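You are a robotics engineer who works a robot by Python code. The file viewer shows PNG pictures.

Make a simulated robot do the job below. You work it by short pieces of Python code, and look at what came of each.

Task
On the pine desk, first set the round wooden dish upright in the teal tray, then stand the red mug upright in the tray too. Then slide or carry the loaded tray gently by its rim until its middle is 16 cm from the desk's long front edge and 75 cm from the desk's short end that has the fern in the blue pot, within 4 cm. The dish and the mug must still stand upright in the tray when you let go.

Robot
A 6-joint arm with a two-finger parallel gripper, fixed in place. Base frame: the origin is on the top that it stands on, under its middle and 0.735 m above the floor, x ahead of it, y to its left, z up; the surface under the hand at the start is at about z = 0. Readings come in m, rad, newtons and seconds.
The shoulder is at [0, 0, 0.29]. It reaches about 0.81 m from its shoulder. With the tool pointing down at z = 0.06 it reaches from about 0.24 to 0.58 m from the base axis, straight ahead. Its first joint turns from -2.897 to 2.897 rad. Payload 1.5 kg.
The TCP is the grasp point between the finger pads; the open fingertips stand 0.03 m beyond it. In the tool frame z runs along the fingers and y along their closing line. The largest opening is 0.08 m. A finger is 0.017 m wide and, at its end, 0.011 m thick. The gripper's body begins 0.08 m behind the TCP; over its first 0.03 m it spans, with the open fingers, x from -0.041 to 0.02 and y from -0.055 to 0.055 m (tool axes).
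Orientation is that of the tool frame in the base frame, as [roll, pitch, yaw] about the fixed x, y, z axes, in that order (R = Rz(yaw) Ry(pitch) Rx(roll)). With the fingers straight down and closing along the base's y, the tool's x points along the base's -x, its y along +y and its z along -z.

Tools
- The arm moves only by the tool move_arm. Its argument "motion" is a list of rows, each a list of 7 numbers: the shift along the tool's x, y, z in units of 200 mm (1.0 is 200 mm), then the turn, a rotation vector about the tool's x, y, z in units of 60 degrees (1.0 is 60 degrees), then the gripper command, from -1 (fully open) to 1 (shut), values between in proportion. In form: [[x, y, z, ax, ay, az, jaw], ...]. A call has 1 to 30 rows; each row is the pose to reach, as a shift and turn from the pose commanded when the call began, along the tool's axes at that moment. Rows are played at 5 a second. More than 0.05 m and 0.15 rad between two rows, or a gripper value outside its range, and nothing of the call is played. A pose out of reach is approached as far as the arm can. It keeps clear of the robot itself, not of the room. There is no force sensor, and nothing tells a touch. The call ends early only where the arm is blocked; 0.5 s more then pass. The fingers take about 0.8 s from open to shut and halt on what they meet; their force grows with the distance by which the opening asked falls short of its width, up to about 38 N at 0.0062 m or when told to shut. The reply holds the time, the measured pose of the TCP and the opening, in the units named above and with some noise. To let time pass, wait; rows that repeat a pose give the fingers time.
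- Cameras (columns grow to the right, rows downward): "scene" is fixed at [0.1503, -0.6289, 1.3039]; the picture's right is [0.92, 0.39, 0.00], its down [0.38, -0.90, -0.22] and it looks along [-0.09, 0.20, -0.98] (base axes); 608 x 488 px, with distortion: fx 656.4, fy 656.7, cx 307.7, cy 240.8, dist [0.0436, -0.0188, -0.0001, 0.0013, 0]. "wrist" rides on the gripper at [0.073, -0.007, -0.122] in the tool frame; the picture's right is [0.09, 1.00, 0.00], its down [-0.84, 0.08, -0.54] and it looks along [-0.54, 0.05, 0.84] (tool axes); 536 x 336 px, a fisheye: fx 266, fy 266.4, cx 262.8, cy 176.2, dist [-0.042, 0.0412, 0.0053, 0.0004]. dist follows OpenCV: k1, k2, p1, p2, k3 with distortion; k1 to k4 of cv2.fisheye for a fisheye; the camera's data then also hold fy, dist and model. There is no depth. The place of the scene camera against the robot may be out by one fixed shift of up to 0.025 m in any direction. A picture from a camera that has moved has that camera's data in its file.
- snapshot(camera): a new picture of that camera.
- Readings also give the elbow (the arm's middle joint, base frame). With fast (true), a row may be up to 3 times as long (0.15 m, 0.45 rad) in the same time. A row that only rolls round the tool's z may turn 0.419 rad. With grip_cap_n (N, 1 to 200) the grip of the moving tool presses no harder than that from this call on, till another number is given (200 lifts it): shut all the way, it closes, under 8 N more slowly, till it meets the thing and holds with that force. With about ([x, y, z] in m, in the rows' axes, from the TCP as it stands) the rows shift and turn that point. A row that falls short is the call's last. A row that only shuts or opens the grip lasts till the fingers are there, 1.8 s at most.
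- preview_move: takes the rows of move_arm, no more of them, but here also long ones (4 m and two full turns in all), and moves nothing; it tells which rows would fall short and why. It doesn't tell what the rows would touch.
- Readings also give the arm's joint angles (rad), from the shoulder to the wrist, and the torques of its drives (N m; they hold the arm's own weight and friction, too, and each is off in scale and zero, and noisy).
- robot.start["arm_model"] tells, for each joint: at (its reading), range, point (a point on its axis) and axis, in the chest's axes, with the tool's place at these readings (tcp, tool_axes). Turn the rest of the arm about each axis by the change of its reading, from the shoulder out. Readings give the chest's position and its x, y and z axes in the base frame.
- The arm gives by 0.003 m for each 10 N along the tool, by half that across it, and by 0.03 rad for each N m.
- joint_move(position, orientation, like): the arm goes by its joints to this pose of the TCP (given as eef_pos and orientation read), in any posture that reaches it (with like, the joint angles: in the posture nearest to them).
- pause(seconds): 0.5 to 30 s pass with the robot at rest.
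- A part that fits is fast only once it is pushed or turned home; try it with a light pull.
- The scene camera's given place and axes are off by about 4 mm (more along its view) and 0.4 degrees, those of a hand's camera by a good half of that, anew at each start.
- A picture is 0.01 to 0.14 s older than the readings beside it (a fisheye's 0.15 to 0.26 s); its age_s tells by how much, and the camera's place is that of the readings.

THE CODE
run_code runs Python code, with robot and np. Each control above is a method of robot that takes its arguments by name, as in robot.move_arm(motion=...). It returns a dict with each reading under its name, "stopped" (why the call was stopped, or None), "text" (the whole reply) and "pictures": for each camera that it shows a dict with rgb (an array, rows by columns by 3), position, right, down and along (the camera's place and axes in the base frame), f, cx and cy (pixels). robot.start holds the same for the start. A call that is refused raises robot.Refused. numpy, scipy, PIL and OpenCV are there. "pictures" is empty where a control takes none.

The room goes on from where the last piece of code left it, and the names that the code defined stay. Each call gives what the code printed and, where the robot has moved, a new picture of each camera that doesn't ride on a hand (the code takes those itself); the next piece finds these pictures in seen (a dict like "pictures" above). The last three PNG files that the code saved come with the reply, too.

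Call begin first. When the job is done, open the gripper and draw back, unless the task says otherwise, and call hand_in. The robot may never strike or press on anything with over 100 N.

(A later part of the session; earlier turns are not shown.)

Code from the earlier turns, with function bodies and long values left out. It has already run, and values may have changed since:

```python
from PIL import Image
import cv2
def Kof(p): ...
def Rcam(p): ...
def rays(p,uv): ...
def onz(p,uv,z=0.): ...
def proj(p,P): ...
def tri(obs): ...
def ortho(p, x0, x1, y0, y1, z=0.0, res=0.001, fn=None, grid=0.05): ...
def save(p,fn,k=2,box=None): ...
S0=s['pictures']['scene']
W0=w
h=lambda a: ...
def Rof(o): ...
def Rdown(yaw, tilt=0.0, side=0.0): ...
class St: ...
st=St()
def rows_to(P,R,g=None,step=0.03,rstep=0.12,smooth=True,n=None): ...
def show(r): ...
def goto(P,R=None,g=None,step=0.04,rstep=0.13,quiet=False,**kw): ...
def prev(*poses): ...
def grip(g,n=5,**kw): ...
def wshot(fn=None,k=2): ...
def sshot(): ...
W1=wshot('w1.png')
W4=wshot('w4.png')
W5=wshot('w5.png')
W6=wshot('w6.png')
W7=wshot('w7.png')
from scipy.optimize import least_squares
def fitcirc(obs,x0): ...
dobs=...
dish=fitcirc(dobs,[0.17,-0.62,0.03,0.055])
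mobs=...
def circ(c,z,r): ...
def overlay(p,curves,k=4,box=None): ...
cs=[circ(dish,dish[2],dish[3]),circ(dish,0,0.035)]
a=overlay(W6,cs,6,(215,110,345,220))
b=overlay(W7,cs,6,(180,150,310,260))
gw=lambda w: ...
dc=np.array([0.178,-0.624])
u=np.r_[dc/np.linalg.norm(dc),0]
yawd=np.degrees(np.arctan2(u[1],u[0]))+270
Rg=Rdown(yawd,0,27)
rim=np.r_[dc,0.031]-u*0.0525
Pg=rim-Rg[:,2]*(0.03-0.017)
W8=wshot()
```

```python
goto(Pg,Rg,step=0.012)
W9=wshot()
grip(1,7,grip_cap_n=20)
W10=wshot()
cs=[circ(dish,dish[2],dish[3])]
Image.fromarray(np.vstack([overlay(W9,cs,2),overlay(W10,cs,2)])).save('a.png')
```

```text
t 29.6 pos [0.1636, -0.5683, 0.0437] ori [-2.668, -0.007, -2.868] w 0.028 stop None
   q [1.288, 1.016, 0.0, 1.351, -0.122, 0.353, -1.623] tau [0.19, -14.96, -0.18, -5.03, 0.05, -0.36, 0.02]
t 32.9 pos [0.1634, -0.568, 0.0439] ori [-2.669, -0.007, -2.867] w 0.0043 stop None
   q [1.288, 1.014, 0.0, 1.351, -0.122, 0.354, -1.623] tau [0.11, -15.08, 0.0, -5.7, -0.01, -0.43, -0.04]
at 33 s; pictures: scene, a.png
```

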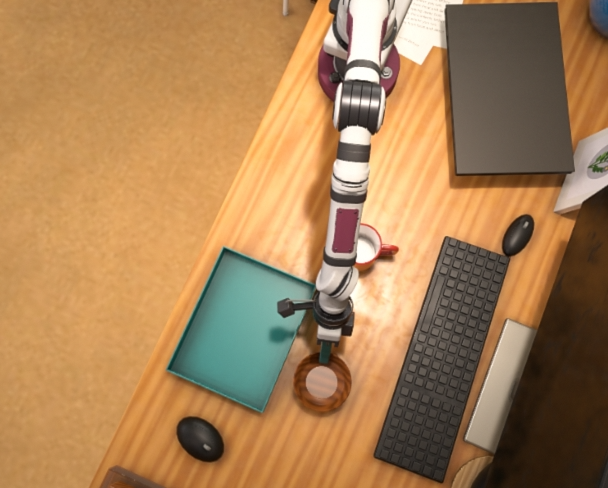

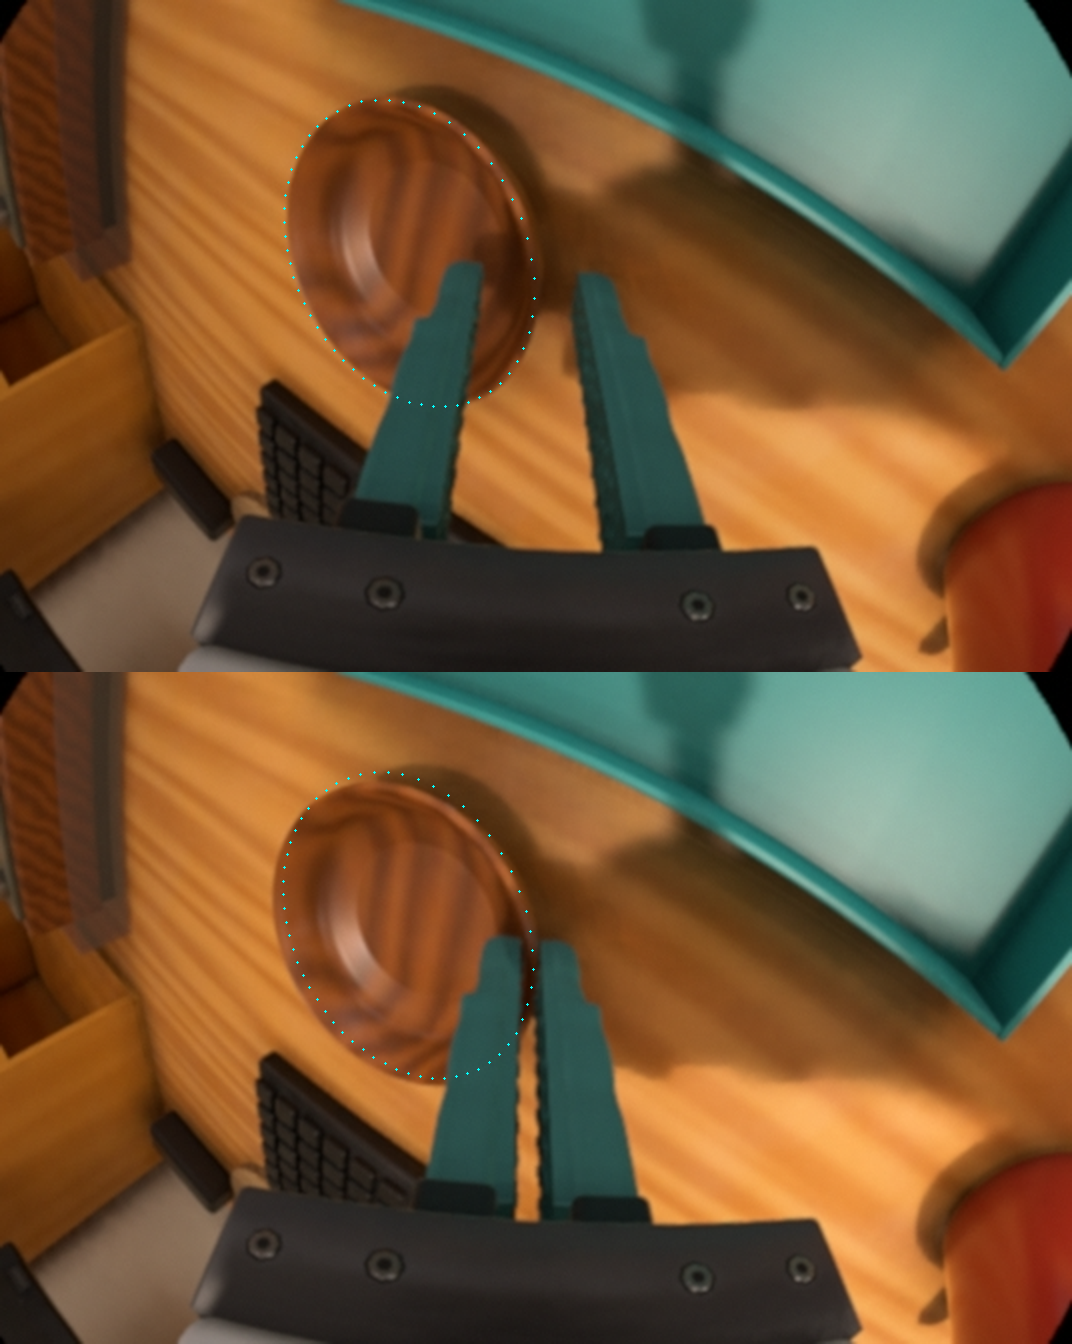

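```python
goto(Pg+[0,0,0.02],Rg,step=0.008)
goto(Pg+[0,0,0.07],Rg,step=0.015)
W11=wshot()
Image.fromarray(overlay(W11,[circ(dish,dish[2]+0.07,dish[3])],3,(100,20,400,260))).save('a.png')
```

```text
t 34.5 pos [0.1628, -0.5659, 0.0629] ori [-2.669, -0.007, -2.867] w 0.0043 stop None
   q [1.288, 0.969, 0.0, 1.361, -0.129, 0.394, -1.637] tau [0.0, -14.86, -0.11, -5.75, 0.0, -0.42, -0.04]
t 36.0 pos [0.1621, -0.5679, 0.1147] ori [-2.669, -0.007, -2.867] w 0.0043 stop None
   q [1.288, 0.864, 0.0, 1.365, -0.154, 0.513, -1.676] tau [-0.07, -14.03, -0.16, -6.4, -0.02, -0.37, -0.06]
at 37 s; pictures: scene, a.png
```

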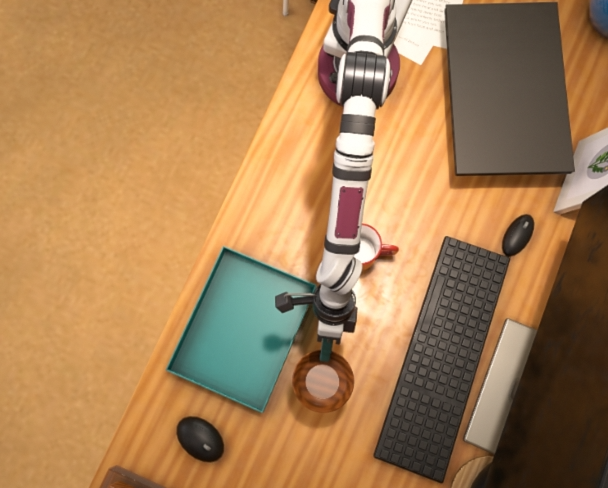

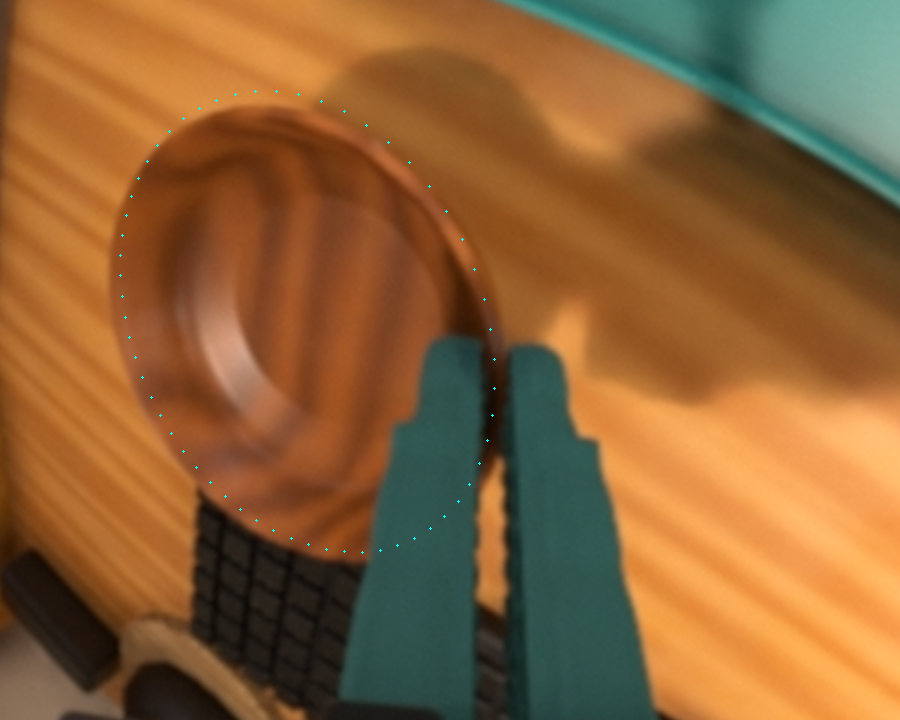

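```python
pts=np.array([[110,270],[125,190],[170,132],[255,105],[340,122],[420,178],[480,260],[505,340],[330,561],[260,540],[200,492],[150,420],[120,345]],float)
uv=(pts+0.5)/3-0.5+[100,20]
d=rays(W11,uv);o=W11['position']
def res(x):
    n=np.array([x[3],x[4],1.]);n/=np.linalg.norm(n)
    Q=o+d*(((x[:3]-o)@n)/(d@n))[:,None]
    return np.linalg.norm(Q-x[:3],axis=1)-0.0545
f=least_squares(res,[0.178,-0.624,0.102,0,0]);print(f.x,np.degrees(f.x[3:]),np.std(f.fun))
n=np.array([f.x[3],f.x[4],1.]);n/=np.linalg.norm(n)
Rm=Rof(st.last['orientation']);Pm=np.array(st.last['eef_pos'])
c_t=Rm.T@(f.x[:3]-Pm); n_t=Rm.T@n; print(c_t,n_t)
```

```text
[ 0.17970245 -0.62003207  0.1051371   0.00744355  0.05419329] [0.42648387 3.10504678] 0.0006183898873415902
[-0.00287399 -0.0445848   0.03351095] [-0.0148368  -0.4099935  -0.91196776]
at 37 s; pictures: none, as the robot has not moved
```

```python
Rp=Rdown(184,0,24); print(Rp@n_t)
Pp=np.array([0.024,-0.633,0.0365])-Rp@c_t; print(Pp)
goto(Pp+[0,0,0.07],Rp,step=0.025)
goto(Pp+[0,0,0.012],Rp,step=0.012)
W12=wshot('a.png')
```

```text
[ 0.01505296 -0.00257322  0.99988339]
[ 0.01734102 -0.57897253  0.04897951]
t 38.7 pos [0.0185, -0.5789, 0.1201] ori [-2.716, -0.001, -3.076] w 0.0 stop None
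   q [1.545, 0.841, 0.0, 1.365, -0.117, 0.593, -1.789] tau [-0.07, -13.63, -0.04, -5.86, -0.06, -0.38, 0.04]
t 40.6 pos [0.0174, -0.5774, 0.0645] ori [-2.716, -0.001, -3.076] w 0.0 stop None
   q [1.546, 0.953, 0.0, 1.377, -0.07, 0.449, -1.763] tau [-0.04, -14.53, -0.14, -5.25, 0.07, -0.37, 0.0]
at 41 s; pictures: scene, a.png
```

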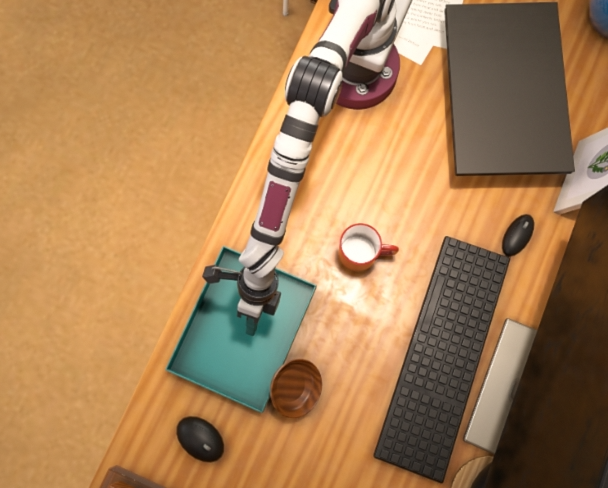

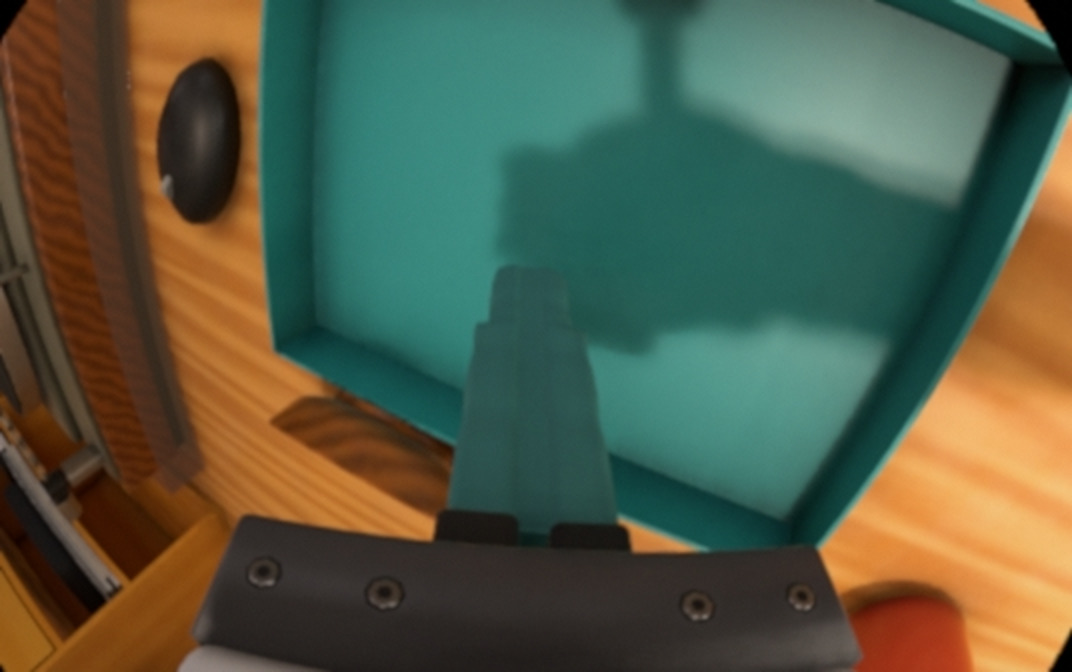

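```python
goto(st.p+[0,0.01,0.08],Rp,step=0.03,quiet=True)
goto([0.12,-0.56,0.14],Rdown(180,0,20),g=-1)
W13=wshot('a.png')
goto([0.14,-0.56,0.12],Rdown(105,-20,0))
W14=wshot('b.png')
S1=sshot(); save(S1,'c.png',6,(230,320,360,440))
```

```text
t 43.8 pos [0.1199, -0.5594, 0.1406] ori [-2.793, -0.007, 3.135] w 0.0799 stop None
   q [1.325, 0.833, 0.0, 1.272, -0.353, 0.819, -1.442] tau [0.27, -14.93, -0.21, -5.77, -0.03, -0.28, -0.05]
t 47.7 pos [0.1399, -0.5593, 0.1208] ori [-3.132, 0.351, 1.835] w 0.0799 stop None
   q [1.323, 0.869, 0.0, 1.279, -0.197, 0.747, -0.204] tau [-0.07, -13.84, -0.12, -6.12, -0.04, -0.19, 0.0]
at 48 s; pictures: scene, a.png, b.png, c.png
```

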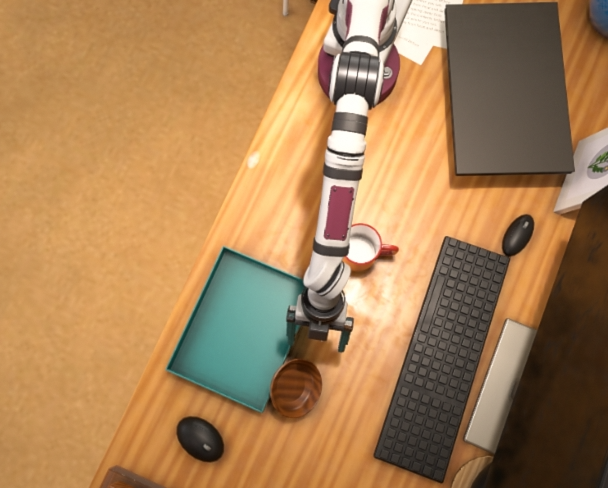

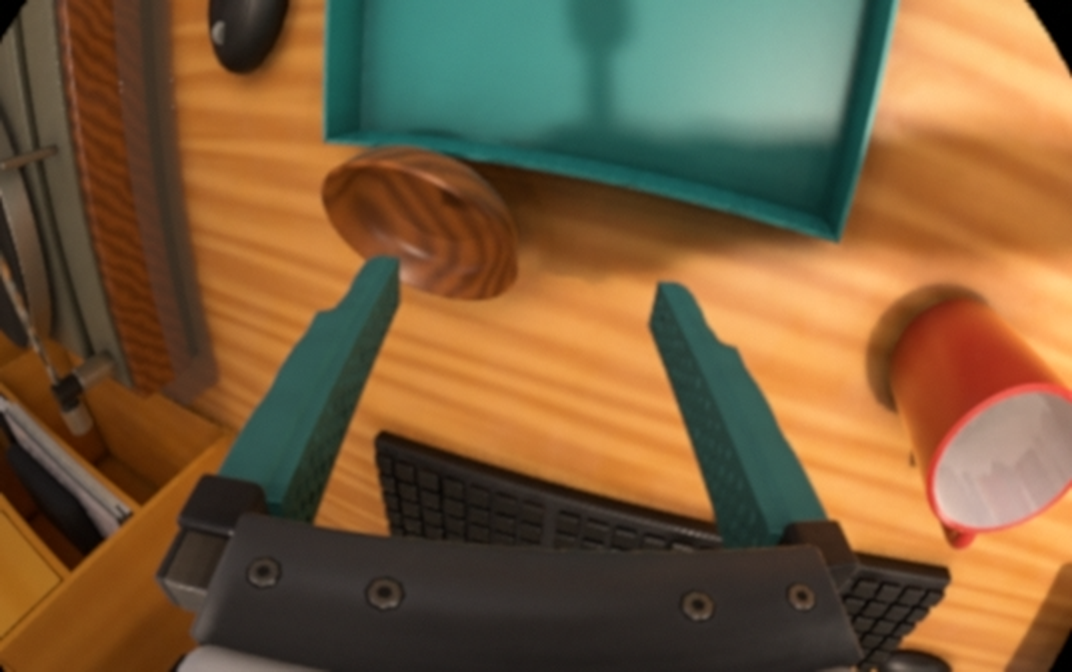

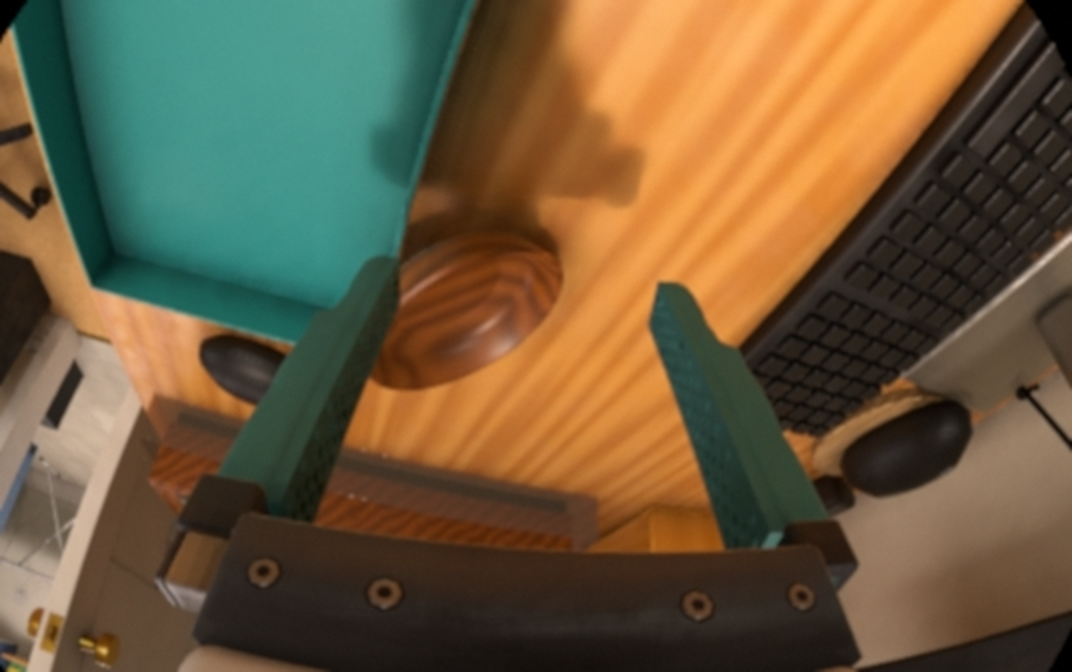

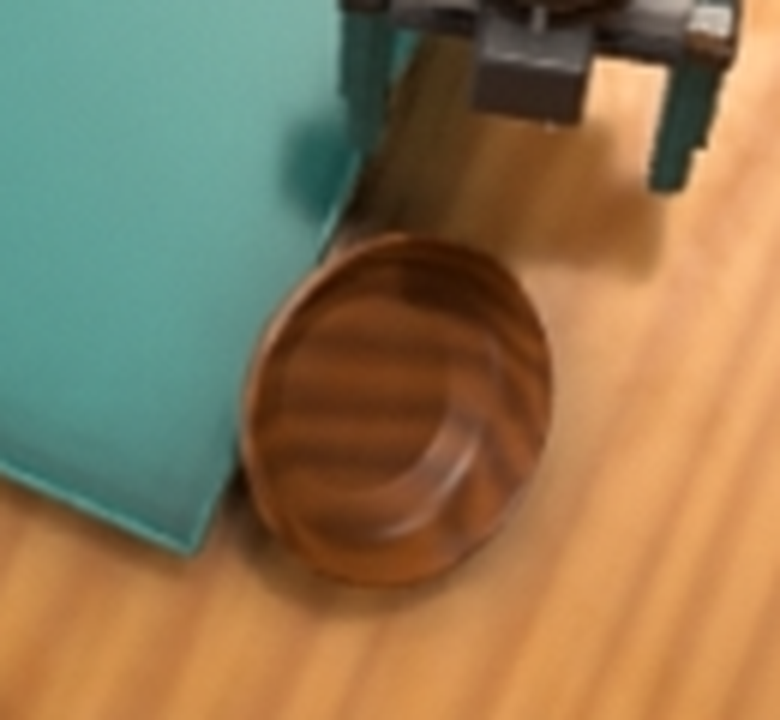

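```python
def fit3(obs,x0,R=0.0542):
    D=[(np.array(p['position']),rays(p,uv)) for p,uv in obs]
    def res(x):
        n=np.array([x[3],x[4],1.]);n/=np.linalg.norm(n);out=[]
        for o,d in D:
            Q=o+d*(((x[:3]-o)@n)/(d@n))[:,None]; out+=list(np.linalg.norm(Q-x[:3],axis=1)-R)
        return out
    f=least_squares(res,x0);n=np.array([f.x[3],f.x[4],1.]);n/=np.linalg.norm(n)
    print(np.round(f.x[:3],4),np.round(n,3),'tilt',np.degrees(np.arccos(n[2])),'rms',np.std(f.fun));return f.x[:3],n
def circ3(c,n,r):
    a=np.linspace(0,2*np.pi,60);e=np.cross(n,[0,1,0]);e/=np.linalg.norm(e);f=np.cross(n,e)
    return c+r*np.cos(a)[:,None]*e+r*np.sin(a)[:,None]*f
S1c=dict(S1);S1c['position']=S1['position']+np.array([0.012,-0.0185,0])
c2,n2=fit3([(W13,h([[322,195],[335,172],[365,160],[340,238],[420,290],[470,299],[505,290],[517,265],[495,222],[440,178]])),
 (W14,h([[562,280],[545,258],[510,250],[450,262],[410,290],[375,380],[410,389],[470,375],[530,335]])),
 (S1c,(np.array([[243,420],[270,320],[330,258],[410,232],[500,262],[553,380],[525,490],[450,568],[375,588],[290,545]])+.5)/6-.5+[230,320])],[0.14,-0.66,0.04,0.5,0])
cs=[circ3(c2,n2,0.0542)]
Image.fromarray(np.hstack([overlay(W13,cs,5,(140,50,290,180)),overlay(W14,cs,5,(160,90,310,220))])).save('a.png')
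print('tray corners',onz(W13,h([[326,142],[840,241]]),0.032),onz(W14,h([[91,287]]),0.032))
Wt=dict(W12);Wt.update(position=np.array([0.073,-0.007,-0.122]))
Rm=Rof([-2.716,-0.001,-3.076])
for k in('right','down','along'):Wt[k]=Rm.T@W12[k]
d=rays(Wt,h([[530,267],[530,323]]));print('tip',Wt['position']+d*((0.0085-0.073)/d[:,0])[:,None])
save(W10,'b.png',6,(200,90,330,230))
```

```text
[ 0.1426 -0.6526  0.0446] [0.535 0.003 0.845] tilt 32.34181879278256 rms 0.0013934050824814033
tray corners [[ 0.1015881  -0.71677439  0.032     ]
 [ 0.10216242 -0.4586625   0.032     ]] [[-0.09851944 -0.71981385  0.032     ]]
tip [[ 0.0085      0.00042583  0.02671115]
 [ 0.0085      0.00015038 -0.00783967]]
at 48 s; pictures: a.png, b.png
```

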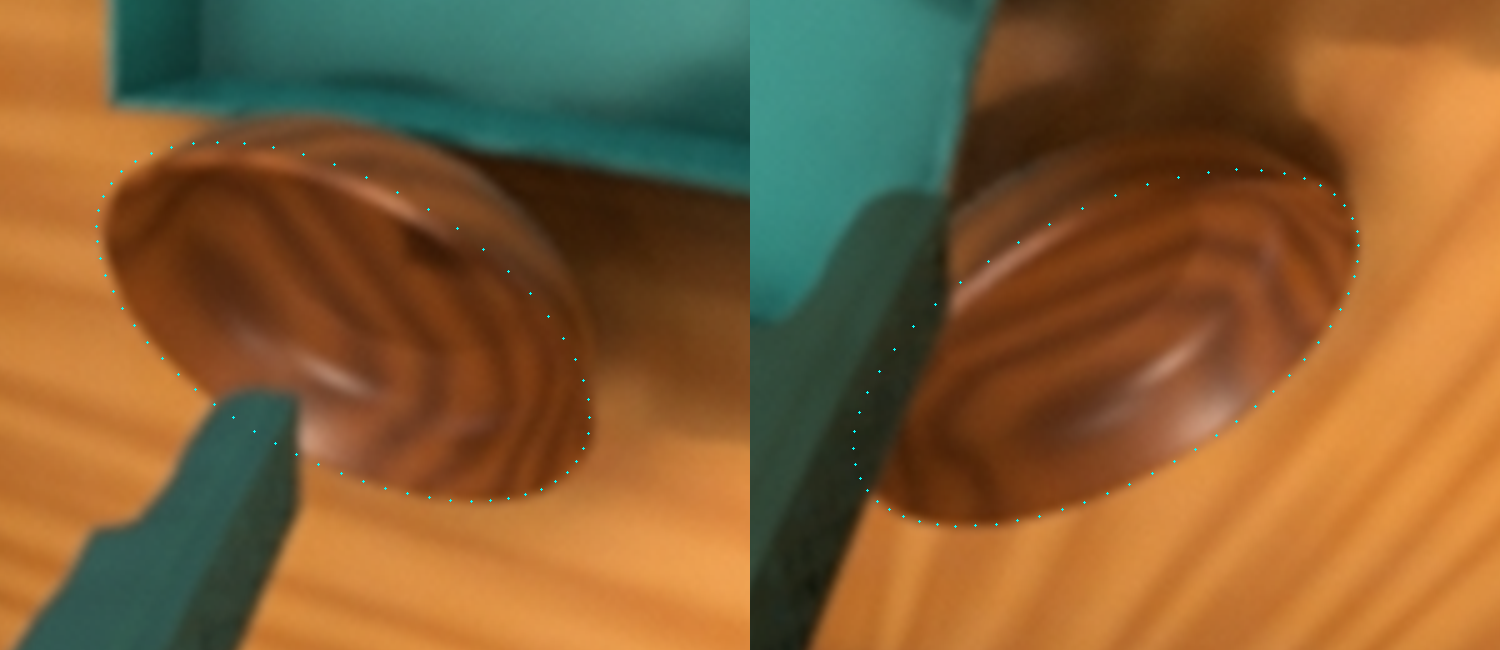

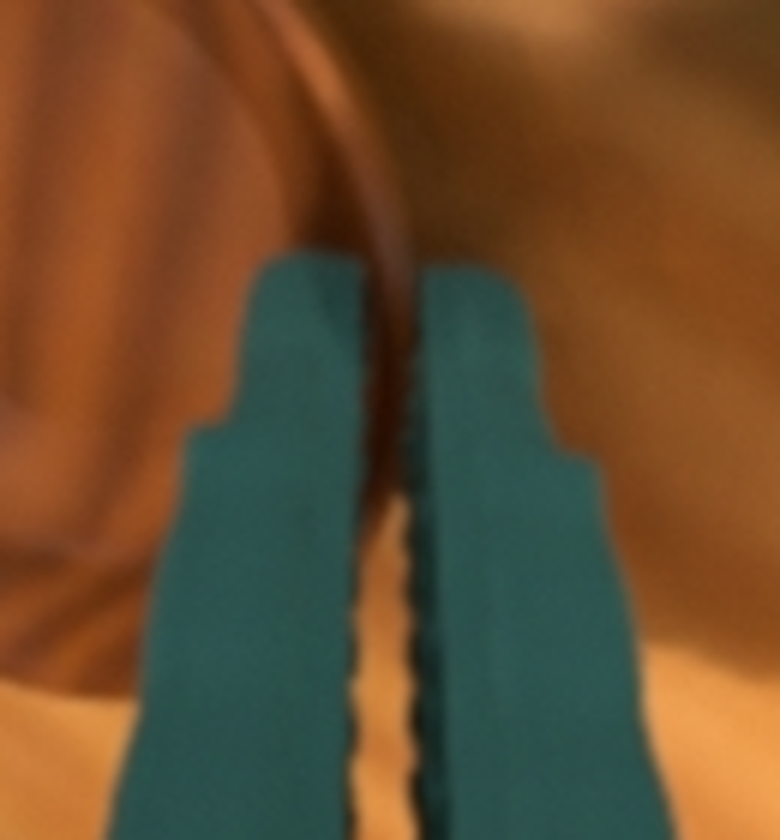

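```python
er=np.array([0,1,0.]);er-=n2*(er@n2);er/=np.linalg.norm(er)
th=np.radians(29)
zt=-(n2*np.cos(th)+er*np.sin(th)); yt=er*np.cos(th)-n2*np.sin(th); xt=np.cross(yt,zt)
Rg2=np.stack([xt,yt,zt],1); Pg2=c2+er*0.052-zt*(0.03-0.024); print(Rg2,Pg2)
prev(([0.17,-0.56,0.13],Rdown(180,0,15)),(Pg2-zt*0.06,Rg2),(Pg2,Rg2),(Pg2+[0,0,0.03],Rg2),([0.14,-0.6,0.085],Rdown(180,0,29)),([0.024,-0.58,0.085],Rdown(180,0,29)))
goto([0.17,-0.56,0.13],Rdown(180,5,15),g=gw(0.028))
goto(Pg2-zt*0.05,Rg2,step=0.025,rstep=0.1)
W15=wshot()
Image.fromarray(overlay(W15,[circ3(c2,n2,0.0542),np.array([Pg2+zt*t for t in np.linspace(-0.03,0.03,13)])],2)).save('a.png')
```

```text
[[-0.84487473 -0.26062873 -0.46718236]
 [ 0.          0.87329649 -0.48718912]
 [ 0.5349642  -0.41161377 -0.73782614]] [ 0.14533132 -0.59766359  0.04889204]
every row is in reach
t 51.9 pos [0.1709, -0.5592, 0.1318] ori [-2.874, -0.091, 3.136] w 0.0277 stop None
   q [1.206, 0.981, 0.0, 1.002, -0.52, 1.112, -1.405] tau [-0.22, -15.02, -0.23, -6.22, -0.26, -0.18, 0.02]
t 53.9 pos [0.1693, -0.5735, 0.0875] ori [-2.627, -0.569, 3.137] w 0.0277 stop None
   q [1.033, 1.166, 0.0, 0.984, -1.22, 1.155, -0.977] tau [-0.13, -15.52, -0.09, -5.88, -0.66, 0.05, -0.01]
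at 54 s; pictures: scene, a.png
```

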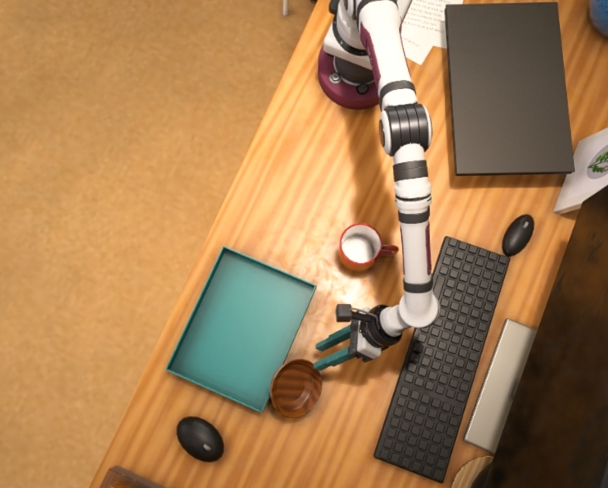

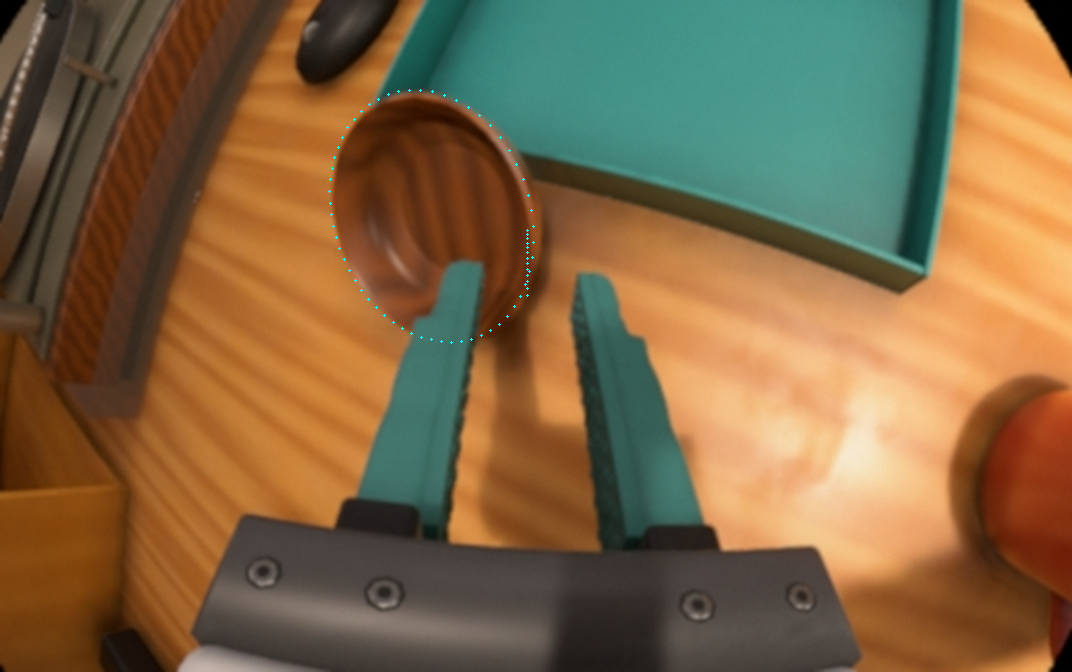

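```python
save(W15,'b.png',8,(155,35,290,180))
goto(Pg2-zt*0.015,Rg2,step=0.012)
W16=wshot()
Image.fromarray(overlay(W16,[circ3(c2,n2,0.0542)],6,(130,30,310,220))).save('a.png')
```

```text
t 55.7 pos [0.1523, -0.5896, 0.0604] ori [-2.628, -0.57, 3.138] w 0.0277 stop None
   q [1.077, 1.257, 0.0, 0.89, -1.216, 1.124, -0.997] tau [0.19, -16.41, -0.14, -5.26, -0.68, -0.04, 0.02]
at 56 s; pictures: scene, b.png, a.png
```

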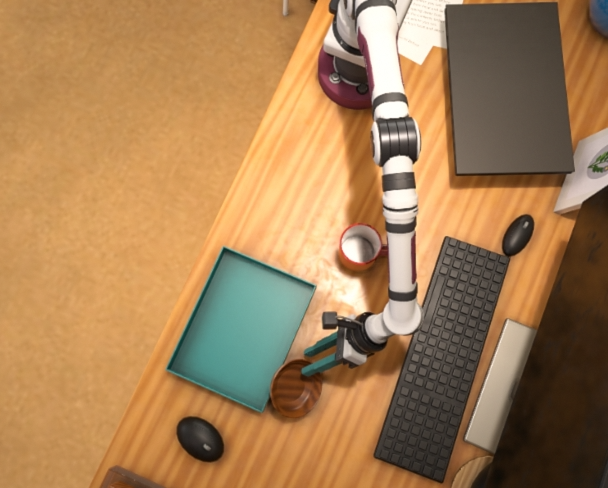

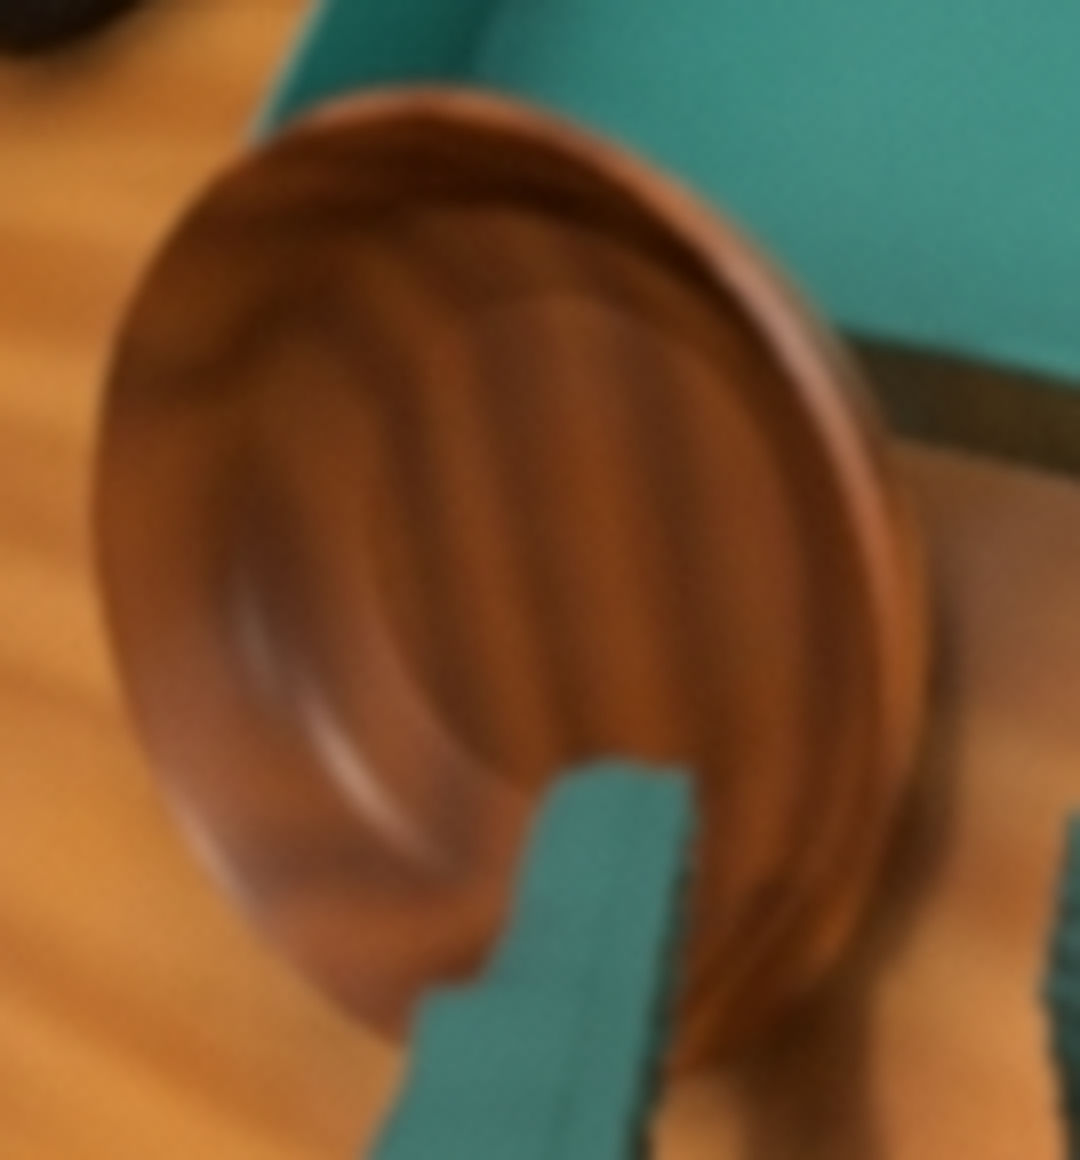

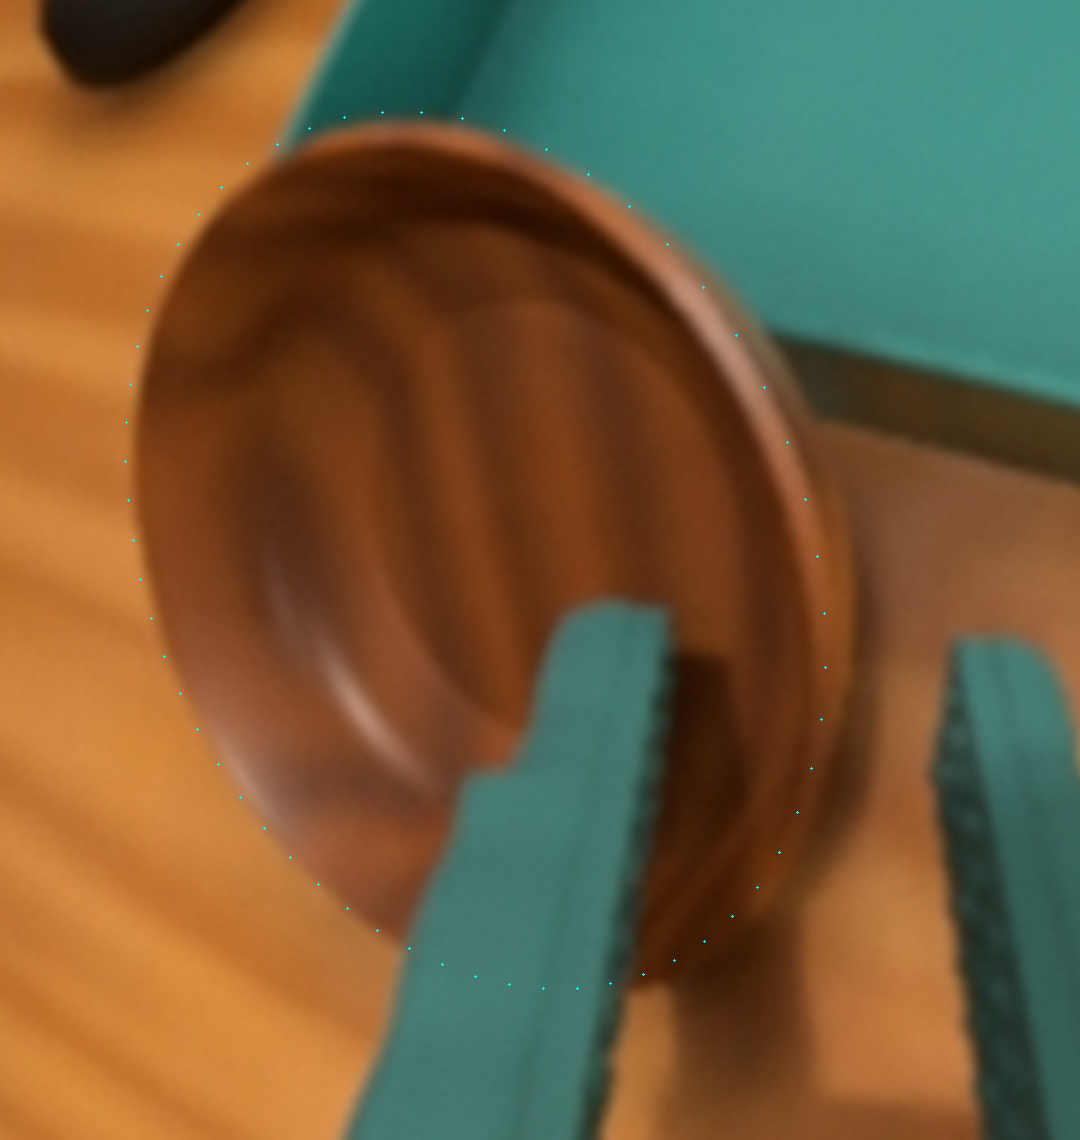

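```python
def z(pts,k,o): return (np.array(pts,float)+.5)/k-.5+o
obs=[(W13,z([[104,235],[125,185],[180,155],[250,147],[340,170],[430,220],[135,320],[200,390],[390,487],[480,502],[560,480],[592,420]],5,[140,50])),
 (W14,z([[608,245],[580,190],[510,168],[420,178],[300,232],[230,278],[130,497],[220,527],[350,505],[480,430],[570,350]],5,[160,90])),
 (W15,z([[92,510],[120,340],[230,170],[420,87],[580,120],[720,220],[830,370],[890,540],[130,735],[230,915],[350,1020]],8,[155,35])),
 (W16,z([[134,470],[155,300],[250,175],[410,122],[560,165],[680,255],[770,380],[815,520],[160,640],[240,790],[350,905]],6,[130,30]))]
c3,n3=fit3(obs,[0.14,-0.66,0.04,0.5,0],0.0535)
sil=[(W13,z([[300,116],[380,125],[450,158],[520,215],[570,285],[595,340]],5,[140,50])),
 (W14,z([[210,215],[290,165],[380,135],[460,128],[540,150]],5,[160,90])),
 (W15,z([[860,370],[900,470],[927,580],[928,690]],8,[155,35])),
 (W16,z([[780,345],[820,430],[848,530],[857,620],[850,720]],6,[130,30]))]
zs=np.arange(0,0.034,0.003)
print(np.round(zs*1000))
for p,uv in sil:
    d=rays(p,uv);o=p['position'];T=[]
    for zz in zs:
        c=c3-n3*zz;Q=o+d*(((c-o)@n3)/(d@n3))[:,None];T.append(np.linalg.norm(Q-c,axis=1).min())
    print(np.round(np.array(T)*1000,1))
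```

```text
[ 0.1432 -0.6506  0.0457] [0.539 0.009 0.842] tilt 32.604471979393274 rms 0.001070922695810182
[ 0.  3.  6.  9. 12. 15. 18. 21. 24. 27. 30. 33.]
[59.3 56.7 54.2 52.  50.1 47.4 44.9 42.1 38.7 35.4 31.7 27.9]
[58.1 55.9 54.  52.5 51.4 48.8 45.3 41.4 37.5 33.6 29.7 25.9]
[56.  54.5 53.  51.3 49.6 47.9 46.1 44.4 42.7 41.  39.2 37.5]
[55.8 54.5 53.2 51.6 49.8 48.  46.2 44.5 42.7 40.9 39.1 37.3]
at 56 s; pictures: none, as the robot has not moved
```

```python
goto(Pg2+yt*0.0005,Rg2,step=0.008)
grip(1,7,grip_cap_n=200)
W17=wshot()
Image.fromarray(overlay(W17,[circ3(c3,n3,0.0535)],5,(120,30,320,230))).save('a.png')
```

```text
t 57.2 pos [0.1462, -0.5976, 0.0509] ori [-2.628, -0.568, 3.138] w 0.0277 stop None
   q [1.094, 1.297, 0.0, 0.85, -1.215, 1.112, -1.005] tau [0.02, -16.06, -0.17, -5.35, -0.69, -0.09, 0.02]
t 59.2 pos [0.1461, -0.5975, 0.0507] ori [-2.628, -0.568, 3.138] w 0.0054 stop None
   q [1.094, 1.297, 0.0, 0.85, -1.213, 1.112, -1.005] tau [0.06, -16.48, -0.16, -5.89, -0.72, -0.06, -0.01]
at 60 s; pictures: scene, a.png
```

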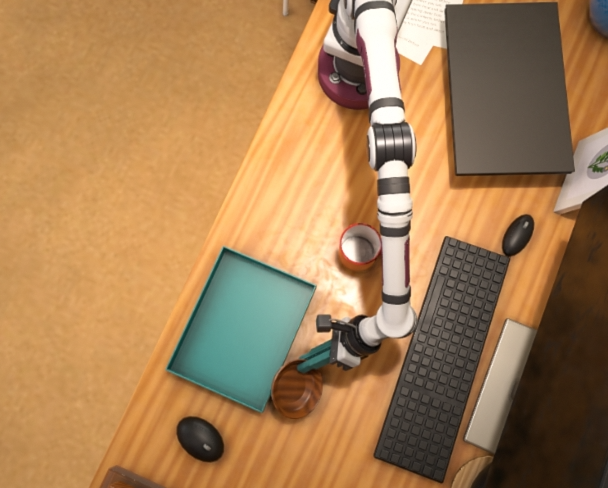

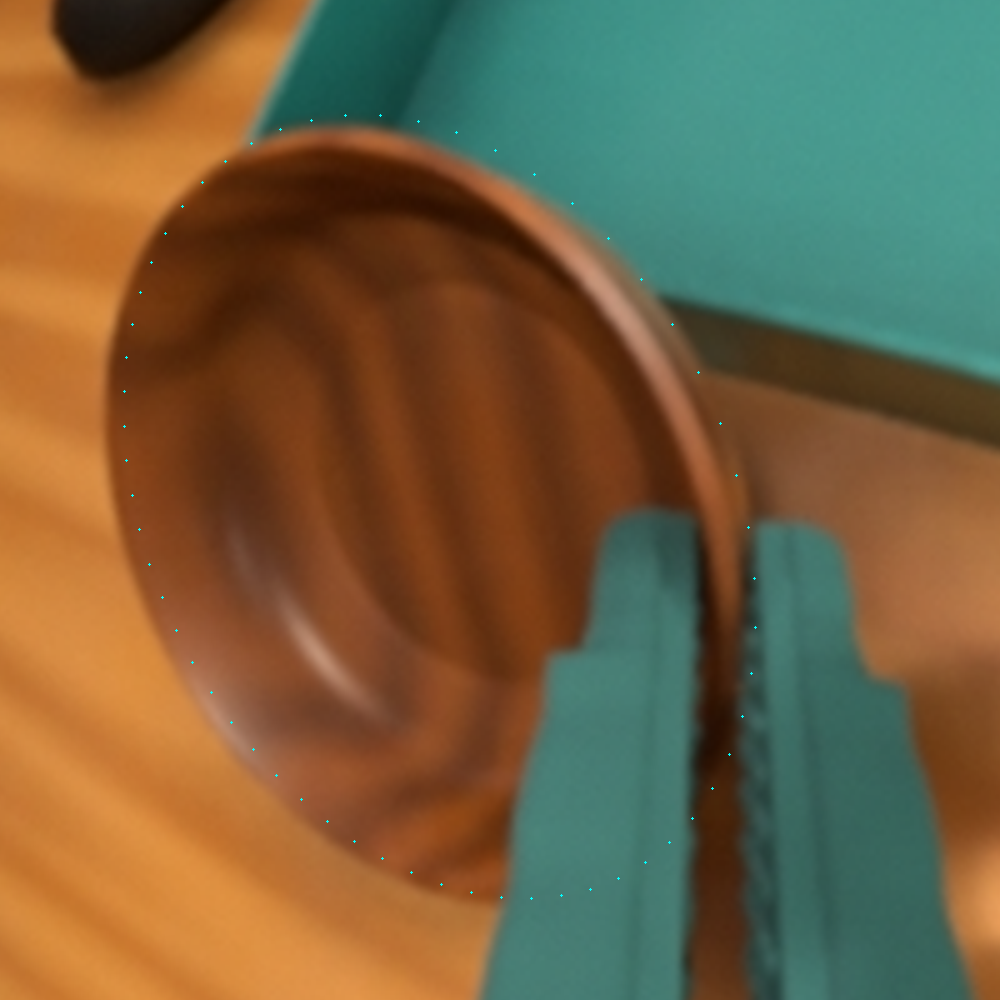

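```python
goto(st.p+[0.002,0,0.012],Rg2,step=0.005)
W18=wshot()
r=robot.pause(seconds=5);show(r)
W19=wshot()
Image.fromarray(np.hstack([overlay(W,[],4,(120,30,320,230)) for W in(W18,W19)])).save('a.png')
```

```text
t 60.8 pos [0.1475, -0.5967, 0.0626] ori [-2.627, -0.568, 3.139] w 0.0054 stop None
   q [1.091, 1.272, 0.0, 0.853, -1.206, 1.129, -1.028] tau [0.19, -15.96, -0.16, -5.91, -0.77, -0.1, 0.04]
t 66.3 pos [0.1473, -0.5966, 0.0622] ori [-2.628, -0.57, 3.137] w 0.0054 stop None
   q [1.091, 1.272, 0.0, 0.855, -1.208, 1.129, -1.026] tau [-0.04, -16.52, -0.15, -6.1, -0.71, -0.05, -0.02]
at 67 s; pictures: scene, a.png
```

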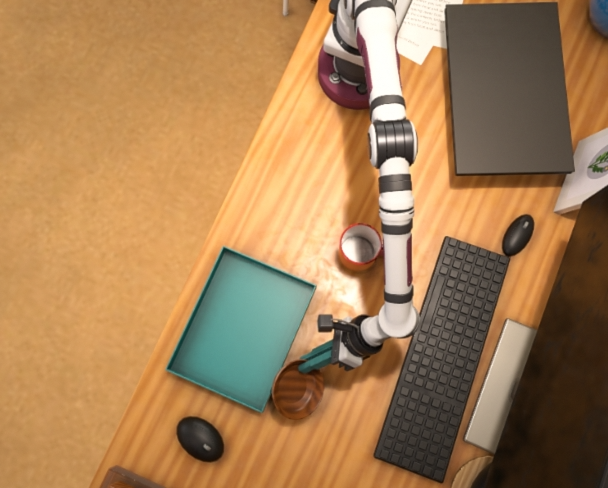

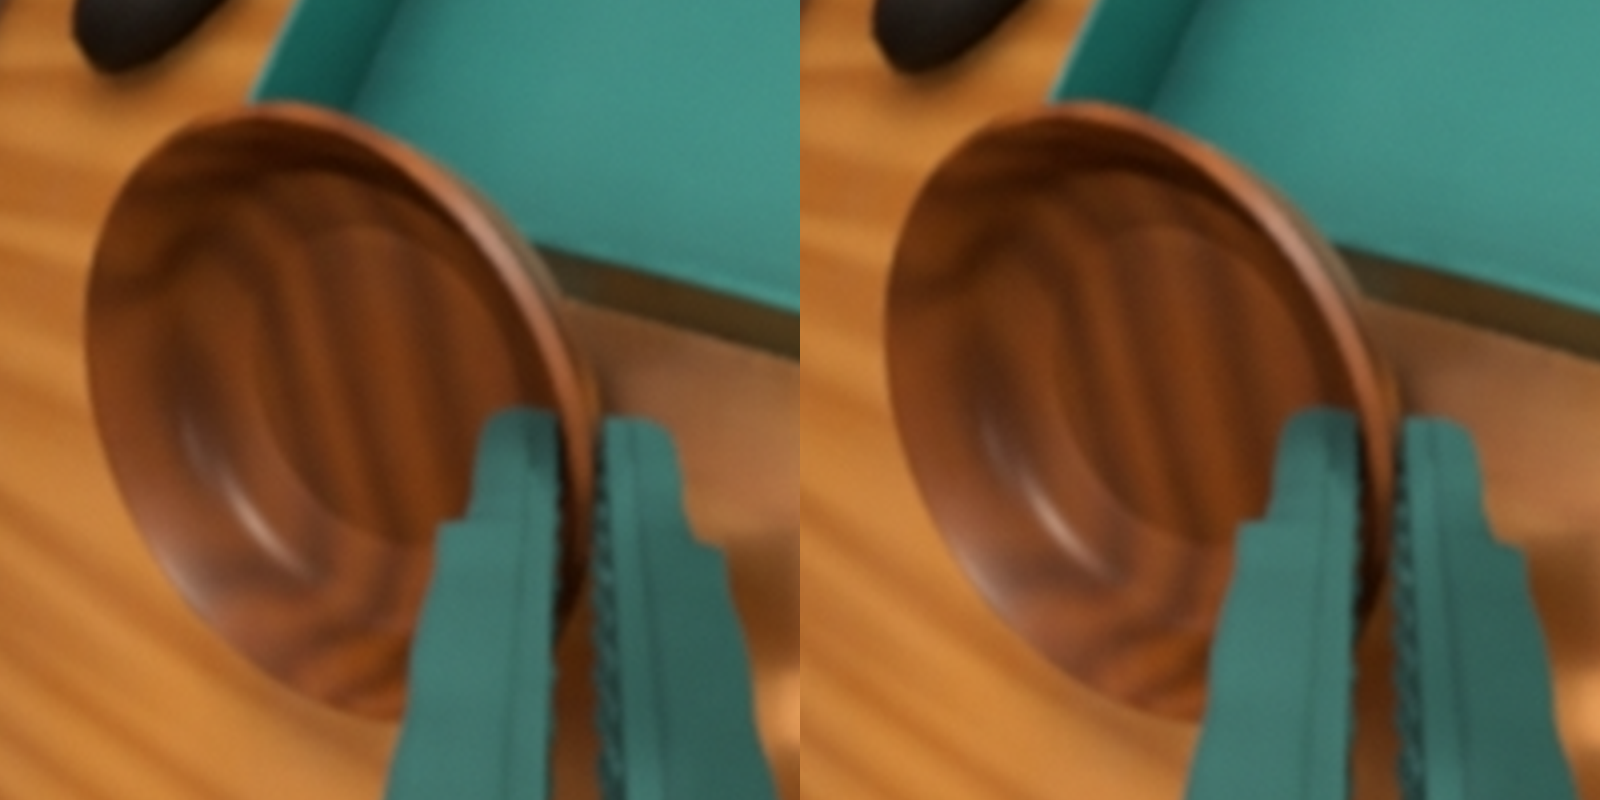

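```python
c4,n4=fit3([(W19,z([[85,320],[100,225],[170,135],[280,101],[390,140],[480,208],[545,300],[578,390],[110,470],[170,590],[270,685],[360,720]],4,[120,30]))],[0.145,-0.65,0.057,0.6,0],0.0538)
Rm=Rof([-2.628,-0.569,3.138]);Pm=np.array([0.1474,-0.5966,0.0624])
c_t=Rm.T@(c4-Pm); n_t=Rm.T@n4; print(c_t,n_t,np.degrees(np.arctan2(-n_t[1],-n_t[2])))
```

```text
[ 0.1476 -0.6522  0.0584] [0.534 0.027 0.845] tilt 32.31580921842684 rms 0.0005149731187095234
[-0.0024828  -0.04686866  0.03004791] [ 0.00562521 -0.4662389  -0.88464097] 27.79090886322277
at 67 s; pictures: none, as the robot has not moved
```

```python
Rp=Rdown(180,0,28); print(Rp@n_t)
r=goto(np.array([0.14,-0.645,0.079])-Rp@c_t,Rp,step=0.008,rstep=0.04)
if r['width']>0.003:
    r=goto(np.array([0.024,-0.633,0.079])-Rp@c_t,Rp,step=0.008)
W20=wshot('a.png')
```

```text
[-0.00562521  0.00364926  0.99997752]
t 71.4 pos [0.1366, -0.5894, 0.086] ori [-2.653, -0.006, 3.138] w 0.0053 stop None
   q [1.29, 0.974, 0.0, 1.265, -0.454, 0.52, -1.162] tau [0.04, -14.7, -0.03, -6.27, -0.06, -0.38, -0.07]
t 76.1 pos [0.0223, -0.5757, 0.0863] ori [-2.653, -0.006, 3.14] w 0.0053 stop None
   q [1.52, 0.88, 0.0, 1.466, -0.192, 0.356, -1.52] tau [-0.03, -14.92, -0.16, -5.9, -0.09, -0.37, 0.0]
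at 77 s; pictures: scene, a.png
```

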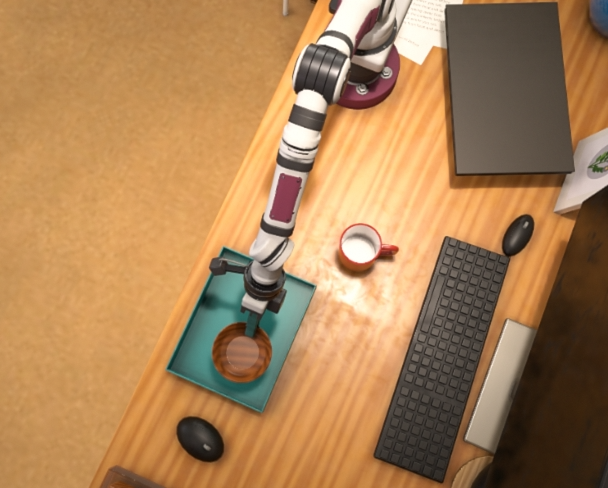

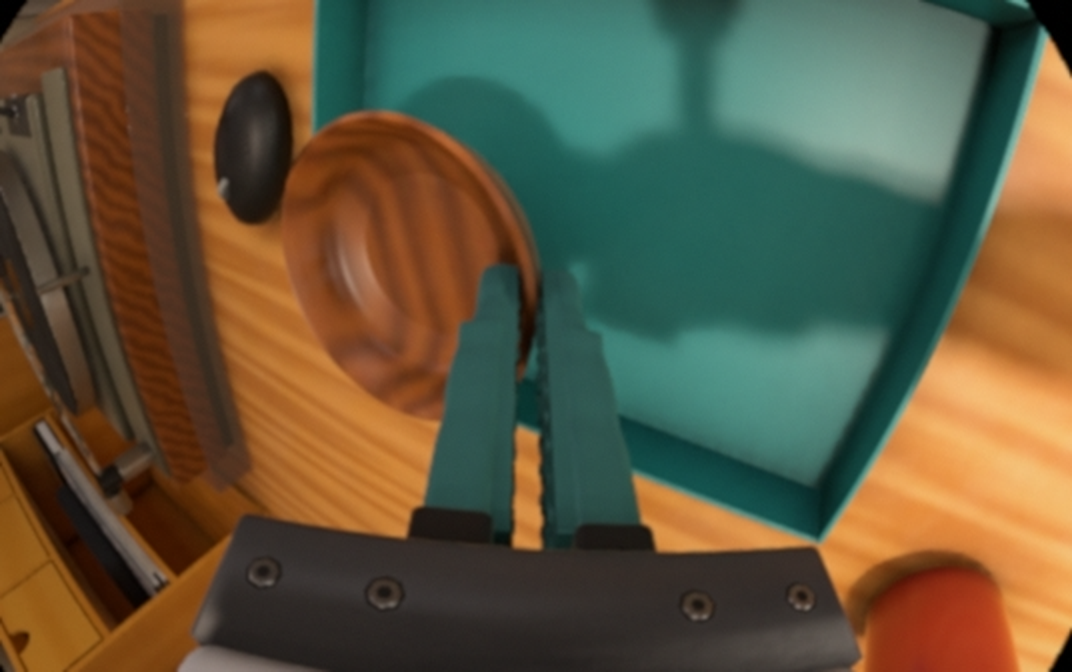

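```python
def tau(n=4):
    T=[];P=[]
    for i in range(n):
        r=robot.pause(seconds=0.5);T.append(r['joint torques']);P.append(r['eef_pos'])
    print('   mean pos',np.round(np.mean(P,0),4),'tau',np.round(np.mean(T,0),2),'w',r['width']);return np.mean(T,0)
Pp=np.array([0.024,-0.635,0.036])-Rp@c_t;print(Pp)
goto(Pp+[0,0,0.008],Rp,step=0.008);tau(2)
for dz in(0.004,0.001,-0.001):
    goto(Pp+[0,0,dz],Rp,step=0.003,quiet=True);tau(2)
W21=wshot('a.png')
```

```text
[ 0.0215172  -0.57951079  0.04052723]
t 78.3 pos [0.0225, -0.5788, 0.0494] ori [-2.653, -0.006, 3.14] w 0.0053 stop None
   q [1.52, 0.963, 0.0, 1.447, -0.197, 0.281, -1.475] tau [0.12, -14.67, -0.05, -5.37, 0.06, -0.45, -0.08]
   mean pos [ 0.0224 -0.5787  0.0496] tau [  0.05 -14.7   -0.2   -5.4   -0.02  -0.42  -0.04] w 0.0053
   mean pos [ 0.022  -0.5782  0.0467] tau [  0.04 -14.91  -0.14  -5.56  -0.    -0.43  -0.03] w 0.0053
   mean pos [ 0.0215 -0.5786  0.0424] tau [ 6.00e-02 -1.48e+01 -1.50e-01 -5.40e+00 -1.00e-02 -4.20e-01 -4.00e-02] w 0.0053
   mean pos [ 0.0227 -0.5782  0.0416] tau [-8.000e-02 -1.388e+01 -1.200e-01 -4.750e+00 -1.000e-02 -2.800e-01
 -4.000e-02] w 0.0053
at 85 s; pictures: scene, a.png
```

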